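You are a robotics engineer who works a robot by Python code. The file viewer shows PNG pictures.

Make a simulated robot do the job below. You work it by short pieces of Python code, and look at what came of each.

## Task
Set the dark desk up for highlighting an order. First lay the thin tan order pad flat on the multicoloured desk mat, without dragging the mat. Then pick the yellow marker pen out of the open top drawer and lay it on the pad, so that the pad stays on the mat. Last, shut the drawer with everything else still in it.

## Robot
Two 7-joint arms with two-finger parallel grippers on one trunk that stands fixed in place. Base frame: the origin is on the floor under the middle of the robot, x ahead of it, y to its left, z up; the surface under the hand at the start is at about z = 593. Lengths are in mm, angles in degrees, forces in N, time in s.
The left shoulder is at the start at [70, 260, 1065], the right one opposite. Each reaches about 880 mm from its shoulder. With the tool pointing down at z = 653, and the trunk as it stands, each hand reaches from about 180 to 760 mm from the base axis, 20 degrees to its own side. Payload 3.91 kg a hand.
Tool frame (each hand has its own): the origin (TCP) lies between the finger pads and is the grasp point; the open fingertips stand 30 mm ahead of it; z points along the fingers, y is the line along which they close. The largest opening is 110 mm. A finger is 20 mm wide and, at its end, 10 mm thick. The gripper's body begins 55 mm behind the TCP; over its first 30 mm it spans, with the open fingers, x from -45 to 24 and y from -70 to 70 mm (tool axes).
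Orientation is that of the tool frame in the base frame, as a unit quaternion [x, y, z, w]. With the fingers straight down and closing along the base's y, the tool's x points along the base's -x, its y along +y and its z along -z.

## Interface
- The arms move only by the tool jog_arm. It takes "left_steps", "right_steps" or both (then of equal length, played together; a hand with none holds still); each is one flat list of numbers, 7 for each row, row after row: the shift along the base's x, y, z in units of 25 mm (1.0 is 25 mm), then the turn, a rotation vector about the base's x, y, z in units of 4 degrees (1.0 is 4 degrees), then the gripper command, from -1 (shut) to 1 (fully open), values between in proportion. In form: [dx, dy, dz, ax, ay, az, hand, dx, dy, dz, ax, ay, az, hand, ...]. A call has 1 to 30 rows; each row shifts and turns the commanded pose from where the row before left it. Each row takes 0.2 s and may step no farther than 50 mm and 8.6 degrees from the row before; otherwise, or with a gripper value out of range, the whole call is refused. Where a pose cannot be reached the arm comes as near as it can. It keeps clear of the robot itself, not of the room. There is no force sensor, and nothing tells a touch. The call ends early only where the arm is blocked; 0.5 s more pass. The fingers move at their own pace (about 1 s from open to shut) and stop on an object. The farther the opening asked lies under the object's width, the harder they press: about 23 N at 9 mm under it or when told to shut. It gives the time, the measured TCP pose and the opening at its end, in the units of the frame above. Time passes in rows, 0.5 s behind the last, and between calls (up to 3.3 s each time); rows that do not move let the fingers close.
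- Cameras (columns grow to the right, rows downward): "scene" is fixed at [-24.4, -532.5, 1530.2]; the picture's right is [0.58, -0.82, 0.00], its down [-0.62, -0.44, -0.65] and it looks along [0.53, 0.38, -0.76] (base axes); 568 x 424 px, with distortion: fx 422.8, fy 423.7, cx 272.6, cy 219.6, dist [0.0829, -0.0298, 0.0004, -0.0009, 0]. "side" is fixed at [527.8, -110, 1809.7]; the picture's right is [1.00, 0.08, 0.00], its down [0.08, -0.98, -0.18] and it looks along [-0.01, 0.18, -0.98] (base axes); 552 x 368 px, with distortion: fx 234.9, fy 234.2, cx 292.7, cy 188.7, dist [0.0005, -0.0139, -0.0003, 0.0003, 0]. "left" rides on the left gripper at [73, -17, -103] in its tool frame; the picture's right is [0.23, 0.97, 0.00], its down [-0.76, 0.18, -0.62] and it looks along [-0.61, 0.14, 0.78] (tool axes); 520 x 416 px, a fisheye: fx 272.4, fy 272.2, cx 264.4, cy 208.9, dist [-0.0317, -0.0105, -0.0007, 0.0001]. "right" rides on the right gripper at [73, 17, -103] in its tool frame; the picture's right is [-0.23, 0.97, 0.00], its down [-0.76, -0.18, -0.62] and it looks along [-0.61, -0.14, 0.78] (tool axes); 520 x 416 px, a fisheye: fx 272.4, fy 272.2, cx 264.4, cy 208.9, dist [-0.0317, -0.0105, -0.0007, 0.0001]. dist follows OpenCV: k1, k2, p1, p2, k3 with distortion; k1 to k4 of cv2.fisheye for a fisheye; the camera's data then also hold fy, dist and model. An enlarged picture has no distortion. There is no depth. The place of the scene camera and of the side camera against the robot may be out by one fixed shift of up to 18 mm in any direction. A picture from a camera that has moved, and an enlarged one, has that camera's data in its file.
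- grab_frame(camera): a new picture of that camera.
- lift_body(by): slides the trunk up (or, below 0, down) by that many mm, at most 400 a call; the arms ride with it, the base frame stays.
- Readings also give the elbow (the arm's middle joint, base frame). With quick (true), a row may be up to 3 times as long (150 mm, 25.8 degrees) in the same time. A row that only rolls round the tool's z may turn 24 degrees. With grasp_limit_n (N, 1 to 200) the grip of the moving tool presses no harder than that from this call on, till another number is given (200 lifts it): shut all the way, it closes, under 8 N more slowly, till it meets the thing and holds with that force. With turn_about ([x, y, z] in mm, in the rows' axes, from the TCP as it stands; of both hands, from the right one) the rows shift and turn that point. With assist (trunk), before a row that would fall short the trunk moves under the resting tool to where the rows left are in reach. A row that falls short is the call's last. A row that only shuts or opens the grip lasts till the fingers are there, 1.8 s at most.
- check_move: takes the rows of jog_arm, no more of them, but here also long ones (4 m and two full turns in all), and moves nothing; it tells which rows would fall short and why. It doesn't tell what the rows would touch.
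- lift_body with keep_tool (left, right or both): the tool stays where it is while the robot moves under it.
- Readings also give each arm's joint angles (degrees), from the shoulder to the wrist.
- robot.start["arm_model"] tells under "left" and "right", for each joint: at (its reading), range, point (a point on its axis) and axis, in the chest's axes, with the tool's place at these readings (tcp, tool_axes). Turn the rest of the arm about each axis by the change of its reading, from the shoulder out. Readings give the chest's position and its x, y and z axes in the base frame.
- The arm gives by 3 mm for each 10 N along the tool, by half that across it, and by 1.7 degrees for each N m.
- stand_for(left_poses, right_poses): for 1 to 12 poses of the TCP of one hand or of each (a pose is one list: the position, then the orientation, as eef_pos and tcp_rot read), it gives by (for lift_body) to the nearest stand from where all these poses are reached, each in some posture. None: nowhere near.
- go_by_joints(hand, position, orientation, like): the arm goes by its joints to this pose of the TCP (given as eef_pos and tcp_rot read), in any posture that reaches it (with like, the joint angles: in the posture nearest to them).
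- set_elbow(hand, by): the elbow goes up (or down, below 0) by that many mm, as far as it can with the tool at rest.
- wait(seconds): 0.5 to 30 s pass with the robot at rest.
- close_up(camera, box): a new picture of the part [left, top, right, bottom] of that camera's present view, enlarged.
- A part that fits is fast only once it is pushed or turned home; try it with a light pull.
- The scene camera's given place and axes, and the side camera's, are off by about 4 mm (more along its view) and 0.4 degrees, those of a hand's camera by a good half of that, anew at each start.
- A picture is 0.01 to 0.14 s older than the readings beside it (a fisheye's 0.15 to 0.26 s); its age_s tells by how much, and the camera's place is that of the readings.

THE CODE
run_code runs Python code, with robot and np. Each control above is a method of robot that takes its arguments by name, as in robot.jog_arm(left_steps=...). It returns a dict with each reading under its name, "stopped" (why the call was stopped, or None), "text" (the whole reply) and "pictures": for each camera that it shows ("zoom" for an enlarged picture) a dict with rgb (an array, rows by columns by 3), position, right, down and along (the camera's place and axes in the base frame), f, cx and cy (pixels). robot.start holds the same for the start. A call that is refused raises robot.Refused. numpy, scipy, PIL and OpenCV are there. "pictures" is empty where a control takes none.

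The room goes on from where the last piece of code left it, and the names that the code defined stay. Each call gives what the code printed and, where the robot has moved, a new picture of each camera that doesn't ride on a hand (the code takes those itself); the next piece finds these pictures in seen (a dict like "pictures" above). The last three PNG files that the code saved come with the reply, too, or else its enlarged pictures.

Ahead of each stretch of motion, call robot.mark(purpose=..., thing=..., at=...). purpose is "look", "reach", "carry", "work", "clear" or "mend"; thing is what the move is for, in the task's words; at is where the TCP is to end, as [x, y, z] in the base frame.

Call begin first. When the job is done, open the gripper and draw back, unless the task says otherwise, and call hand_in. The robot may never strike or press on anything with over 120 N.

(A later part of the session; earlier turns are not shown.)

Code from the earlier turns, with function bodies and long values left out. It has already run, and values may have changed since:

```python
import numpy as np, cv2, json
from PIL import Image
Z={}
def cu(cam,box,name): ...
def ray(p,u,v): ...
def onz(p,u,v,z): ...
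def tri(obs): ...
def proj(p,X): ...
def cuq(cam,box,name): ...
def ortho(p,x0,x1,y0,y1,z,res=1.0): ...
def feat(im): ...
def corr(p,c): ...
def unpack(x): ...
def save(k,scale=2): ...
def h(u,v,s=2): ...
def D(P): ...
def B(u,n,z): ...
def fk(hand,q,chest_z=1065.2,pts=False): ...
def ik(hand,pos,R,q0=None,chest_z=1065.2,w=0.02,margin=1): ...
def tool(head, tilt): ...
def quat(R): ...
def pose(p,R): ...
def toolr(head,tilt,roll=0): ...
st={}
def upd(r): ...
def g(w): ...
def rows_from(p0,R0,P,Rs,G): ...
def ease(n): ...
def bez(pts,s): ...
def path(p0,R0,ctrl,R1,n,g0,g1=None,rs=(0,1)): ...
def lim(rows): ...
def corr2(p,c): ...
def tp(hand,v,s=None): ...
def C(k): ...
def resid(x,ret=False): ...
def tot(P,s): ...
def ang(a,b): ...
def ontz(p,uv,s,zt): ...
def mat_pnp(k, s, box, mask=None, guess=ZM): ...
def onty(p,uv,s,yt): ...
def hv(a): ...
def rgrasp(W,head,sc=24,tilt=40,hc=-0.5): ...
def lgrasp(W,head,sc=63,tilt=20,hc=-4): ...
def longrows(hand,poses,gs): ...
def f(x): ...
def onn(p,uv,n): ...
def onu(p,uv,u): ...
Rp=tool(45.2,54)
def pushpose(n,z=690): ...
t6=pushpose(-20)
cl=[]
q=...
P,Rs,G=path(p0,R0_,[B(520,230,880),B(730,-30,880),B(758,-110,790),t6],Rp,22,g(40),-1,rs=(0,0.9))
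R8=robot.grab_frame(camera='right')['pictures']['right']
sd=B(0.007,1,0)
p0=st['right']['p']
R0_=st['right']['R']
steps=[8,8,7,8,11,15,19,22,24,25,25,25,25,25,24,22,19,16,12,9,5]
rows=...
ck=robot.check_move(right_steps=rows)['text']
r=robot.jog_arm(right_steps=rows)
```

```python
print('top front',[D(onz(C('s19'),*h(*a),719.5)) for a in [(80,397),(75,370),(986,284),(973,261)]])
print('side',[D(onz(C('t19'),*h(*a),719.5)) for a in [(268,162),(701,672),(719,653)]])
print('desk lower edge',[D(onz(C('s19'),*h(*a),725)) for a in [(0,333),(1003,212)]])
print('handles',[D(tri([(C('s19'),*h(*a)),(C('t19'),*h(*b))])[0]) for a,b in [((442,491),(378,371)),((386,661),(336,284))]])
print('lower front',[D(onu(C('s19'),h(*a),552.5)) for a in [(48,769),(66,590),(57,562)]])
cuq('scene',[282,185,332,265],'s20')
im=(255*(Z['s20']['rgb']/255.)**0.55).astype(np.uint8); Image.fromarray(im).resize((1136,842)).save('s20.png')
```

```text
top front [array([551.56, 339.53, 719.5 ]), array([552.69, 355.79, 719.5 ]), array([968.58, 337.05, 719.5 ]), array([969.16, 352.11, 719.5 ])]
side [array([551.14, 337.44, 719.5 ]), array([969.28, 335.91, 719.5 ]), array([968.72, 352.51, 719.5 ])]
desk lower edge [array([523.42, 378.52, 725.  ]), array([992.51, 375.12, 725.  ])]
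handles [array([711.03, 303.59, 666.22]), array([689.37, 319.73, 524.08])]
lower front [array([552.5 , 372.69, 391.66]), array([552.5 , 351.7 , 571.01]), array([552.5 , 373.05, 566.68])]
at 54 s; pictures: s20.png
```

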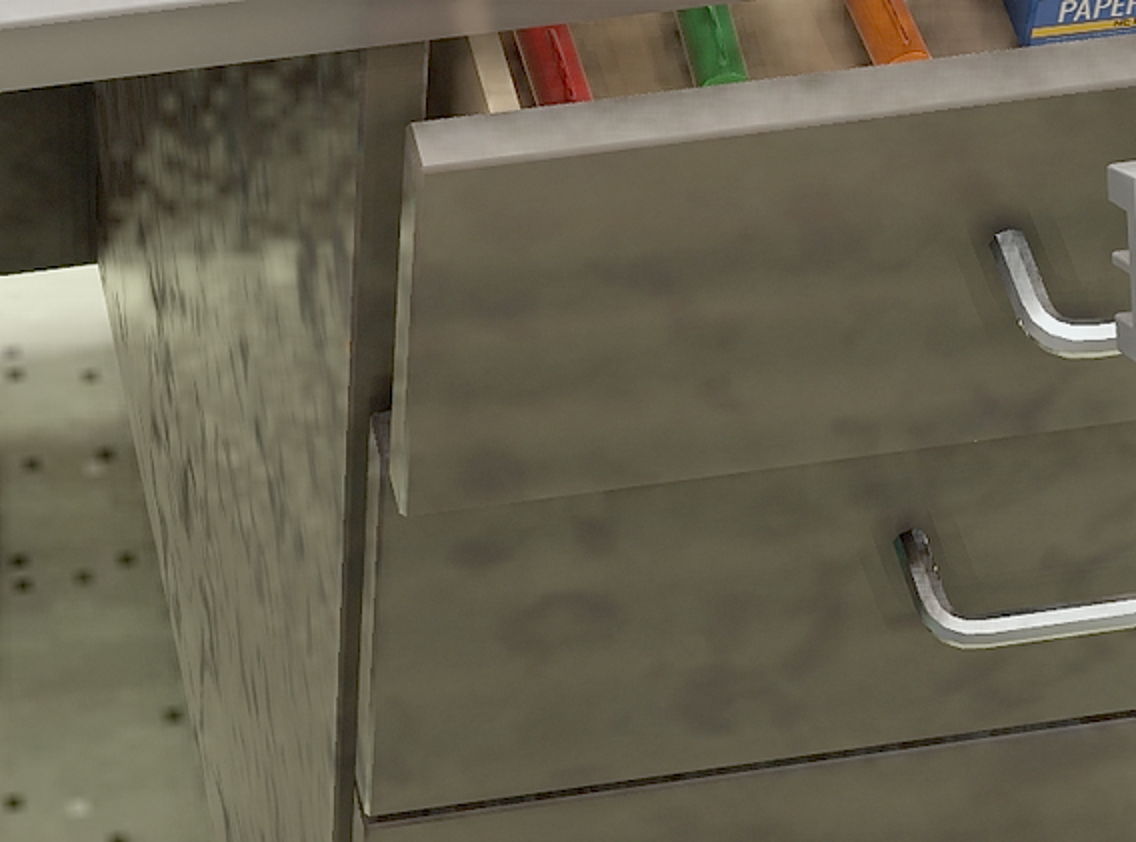

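```python
p0=st['right']['p']
steps=[5,7,6,4,2.5,1.5]
rows=[]
for s_ in steps: rows+=[float(x) for x in sd*s_/25]+[0,0,0,-1]
r=robot.jog_arm(right_steps=rows); upd(r); print(D(st['right']['p']),D(p0+sd*sum(steps)),r['stopped'],r['chest position'])
cuq('scene',[282,185,332,265],'s21')
im=(255*(Z['s21']['rgb']/255.)**0.55).astype(np.uint8); Image.fromarray(im).resize((1136,842)).save('s21.png')
cuq('side',[305,215,405,325],'t21'); save('t21')
```

```text
[759.66 335.48 709.1 ] [759.01 334.47 707.6 ] None [0.3, -0.2, 915.3]
at 55 s; pictures: scene, side, s21.png, t21.png
```

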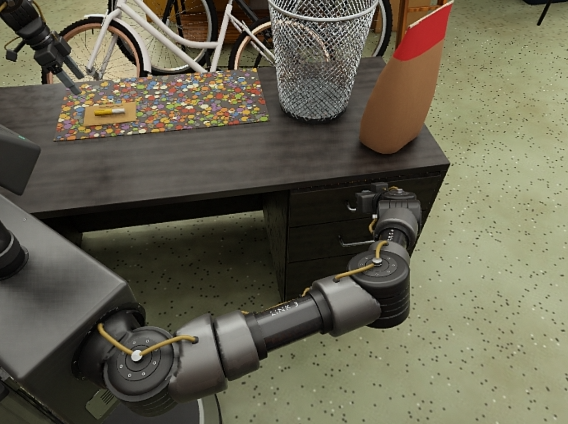

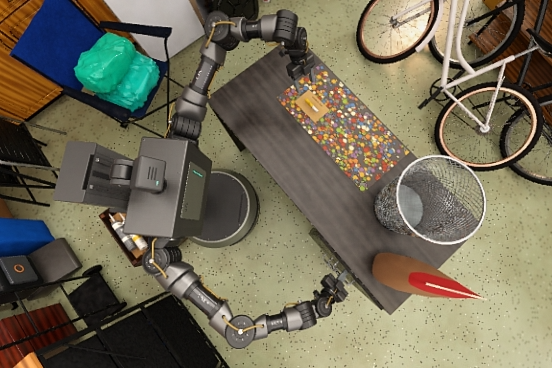

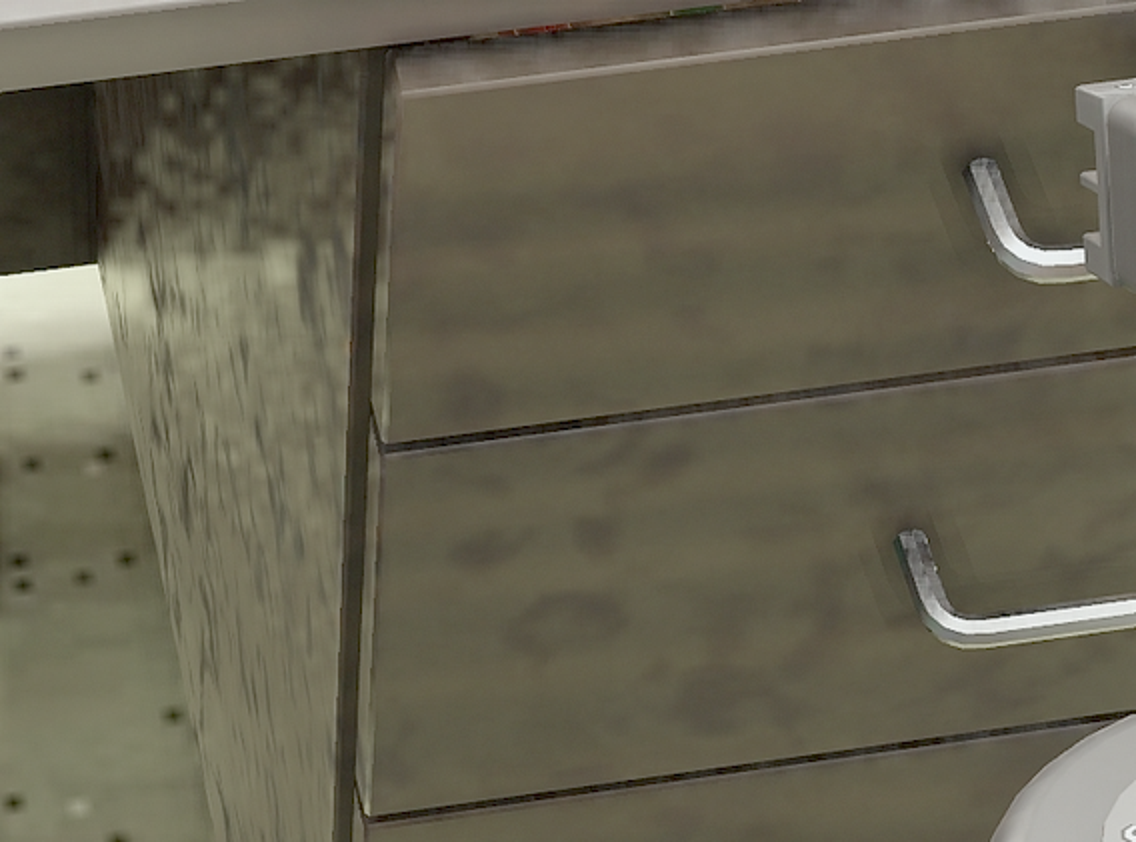

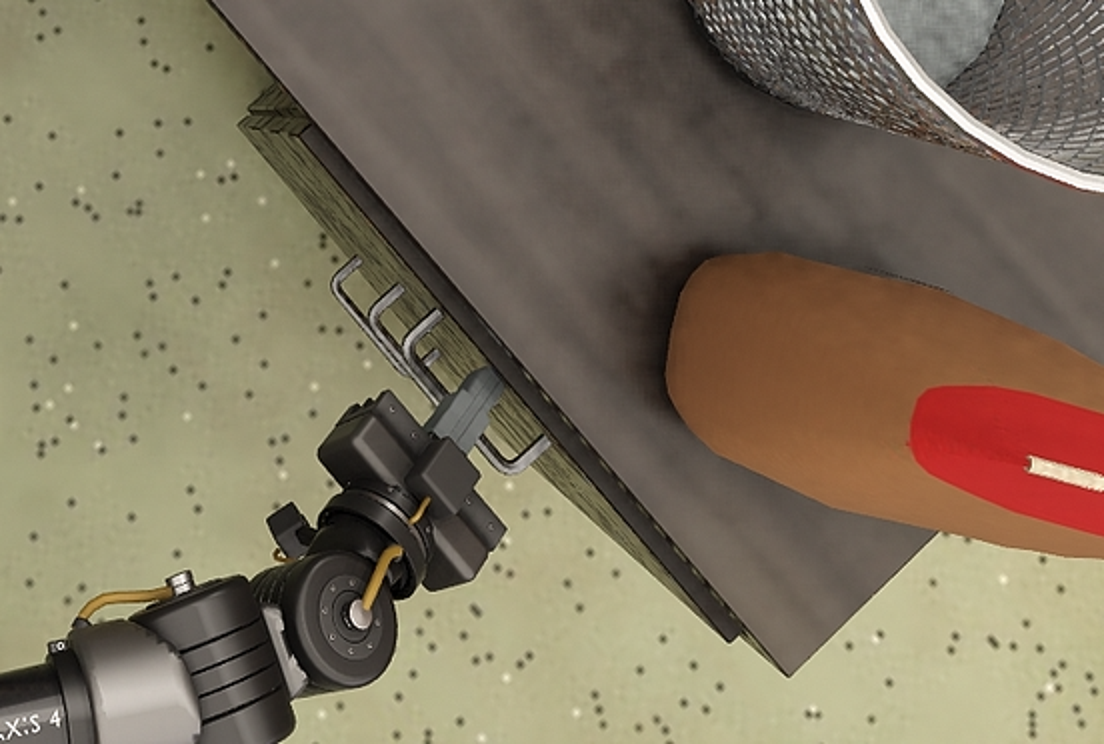

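```python
print('top',D(onz(C('s21'),*h(401,97),719.5)),D(onz(C('s21'),*h(393,58),719.5)),'before',D(onz(C('s20'),*h(423,167),719.5)))
print('desk lower edge',D(onz(C('s21'),*h(385,47),725)))
cuq('scene',[283,215,303,240],'s22')
im=(255*(Z['s22']['rgb']/255.)**0.55).astype(np.uint8); Image.fromarray(im).resize((1136,842)).save('s22.png')
cuq('right',[330,20,520,200],'R10'); im=(255*(Z['R10']['rgb']/255.)**0.55).astype(np.uint8); Image.fromarray(im).resize((1040,1040)).save('R10.png')
```

```text
top [551.36 364.9  719.5 ] [552.11 378.81 719.5 ] before [551.91 340.13 719.5 ]
desk lower edge [549.65 377.71 725.  ]
at 55 s; pictures: s22.png, R10.png
```

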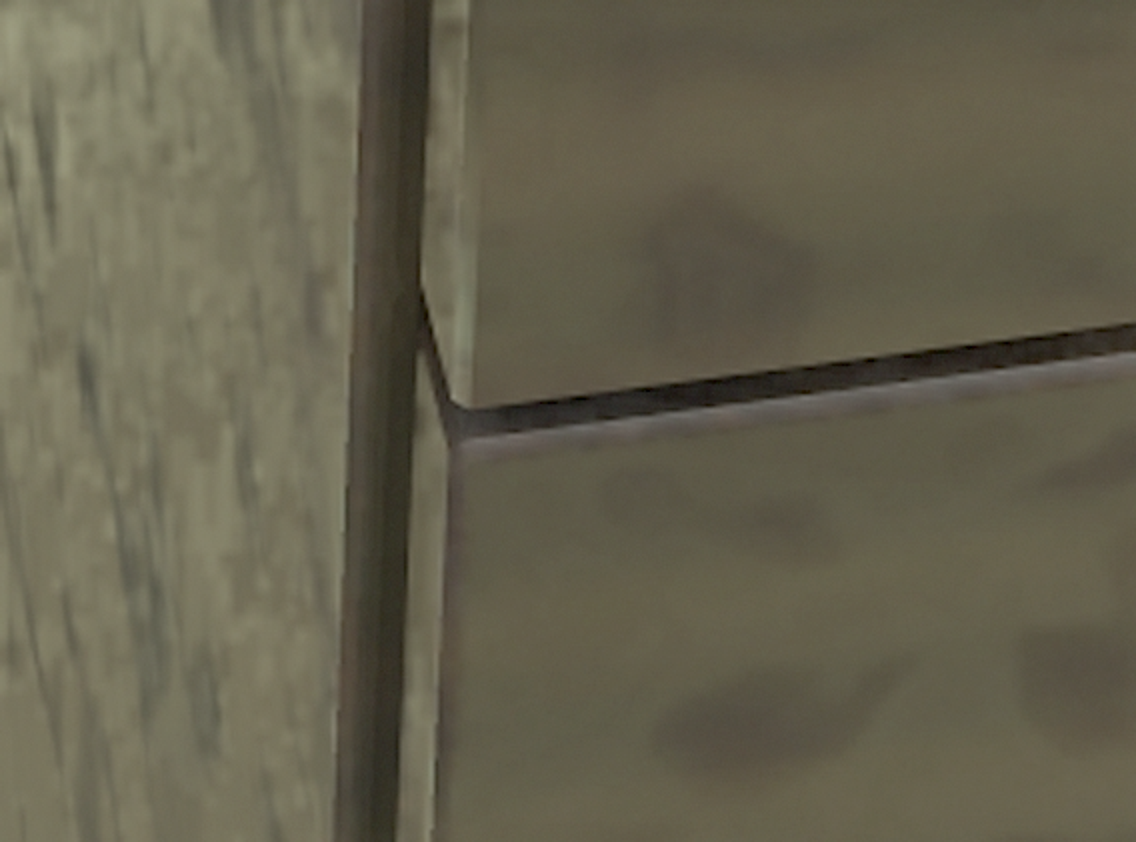

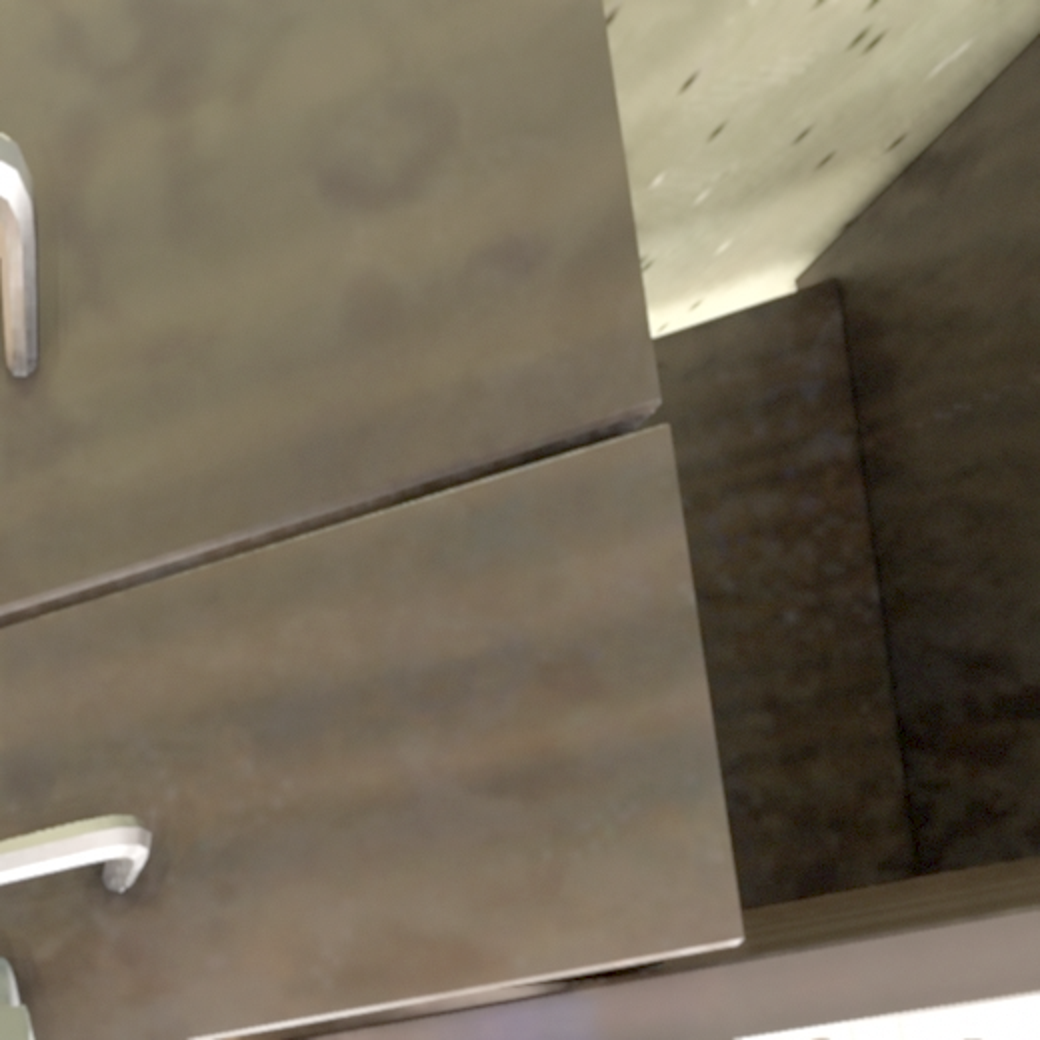

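```python
p0=st['right']['p'];R0_=st['right']['R']
t7=p0+B(0,-125,65)
robot.mark(purpose='clear',thing='top drawer',at=[float(x) for x in t7])
P,Rs,G=path(p0,R0_,[p0+B(0,-50,12),t7],R0_,7,-1)
G=[-1,-0.3,0.4,1,1,1,1]
rows=rows_from(p0,R0_,P,Rs,G); print(lim(rows))
r=robot.jog_arm(right_steps=rows); upd(r); print(st['right']['p'],st['right']['w'],r['stopped'])
cuq('scene',[282,185,332,265],'s23'); print('drawer front change',np.abs(Z['s23']['rgb'][:260,:440].astype(float)-Z['s21']['rgb'][:260,:440]).mean())
im=(255*(Z['s23']['rgb']/255.)**0.55).astype(np.uint8); Image.fromarray(im).save('s23.png')
cuq('scene',[40,55,290,155],'s24'); save('s24')
a=cv2.cvtColor(Z['s_mat']['rgb'],cv2.COLOR_RGB2GRAY).astype(np.float32); b=cv2.cvtColor(Z['s24']['rgb'],cv2.COLOR_RGB2GRAY).astype(np.float32)
print('mat shift px',cv2.phaseCorrelate(a[150:250,250:490],b[150:250,250:490]))
cuq('side',[275,65,425,200],'t24'); save('t24')
```

```text
(7, np.float64(27.6), np.float64(0.0))
[ 687.8 -385.7  773.9] 109.9 None
drawer front change 2.4148776223776225
mat shift px ((-0.0005633718254216546, -0.004454178956315502), 0.9938181718587875)
at 57 s; pictures: scene, side, s23.png, s24.png, t24.png
```

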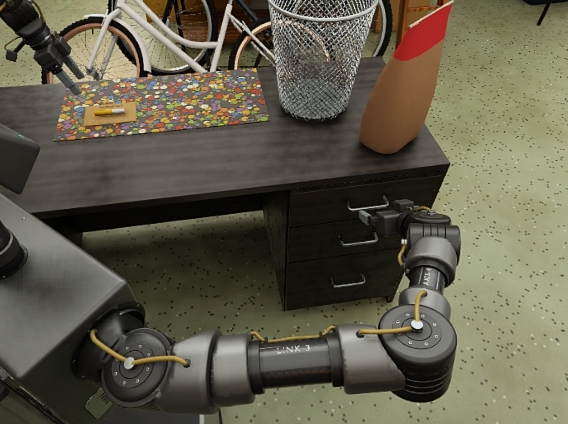

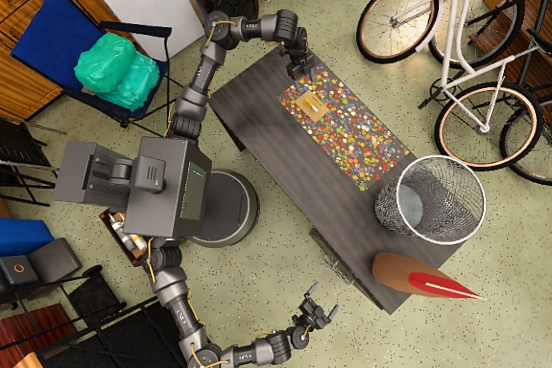

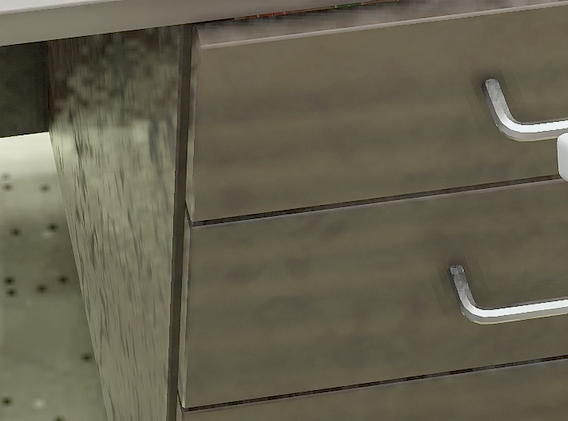

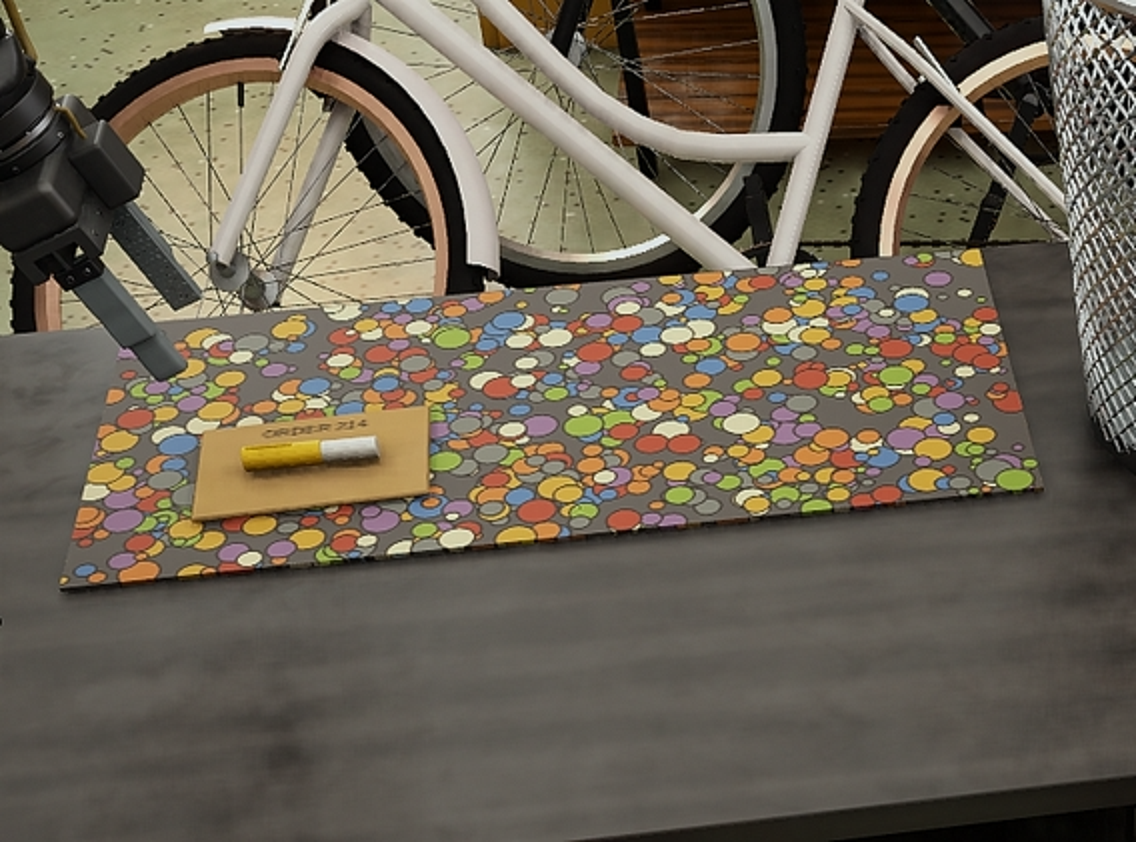

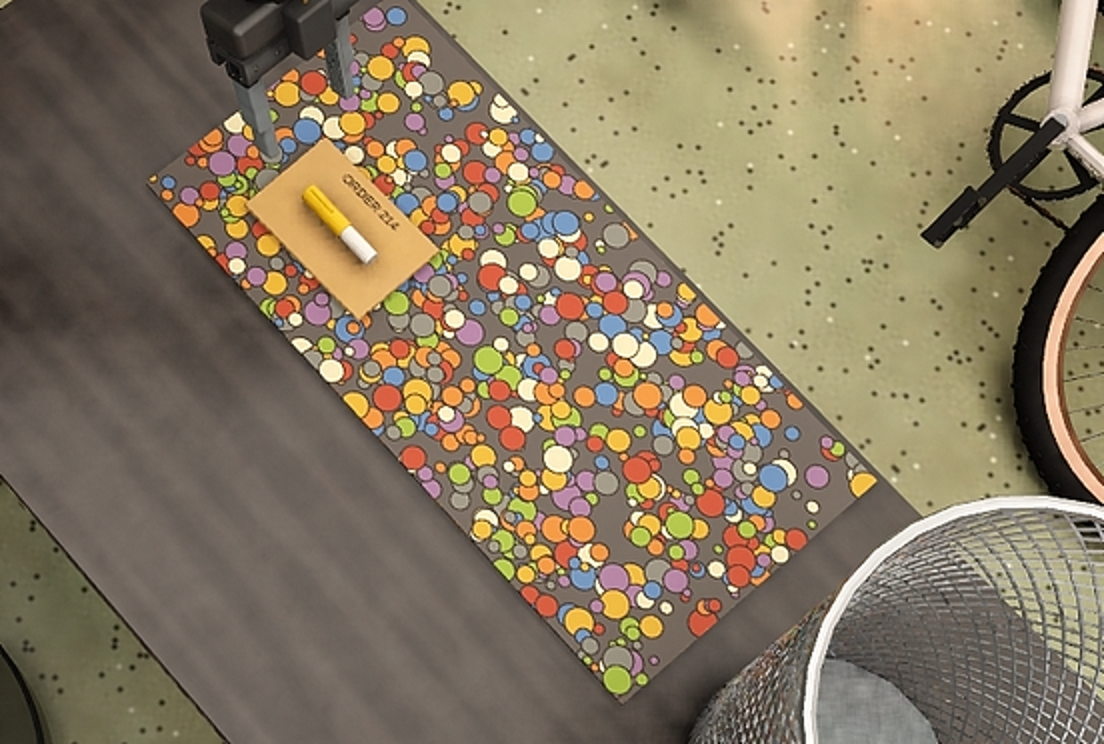

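Request:
hand_in()

```text
Handed in.
```

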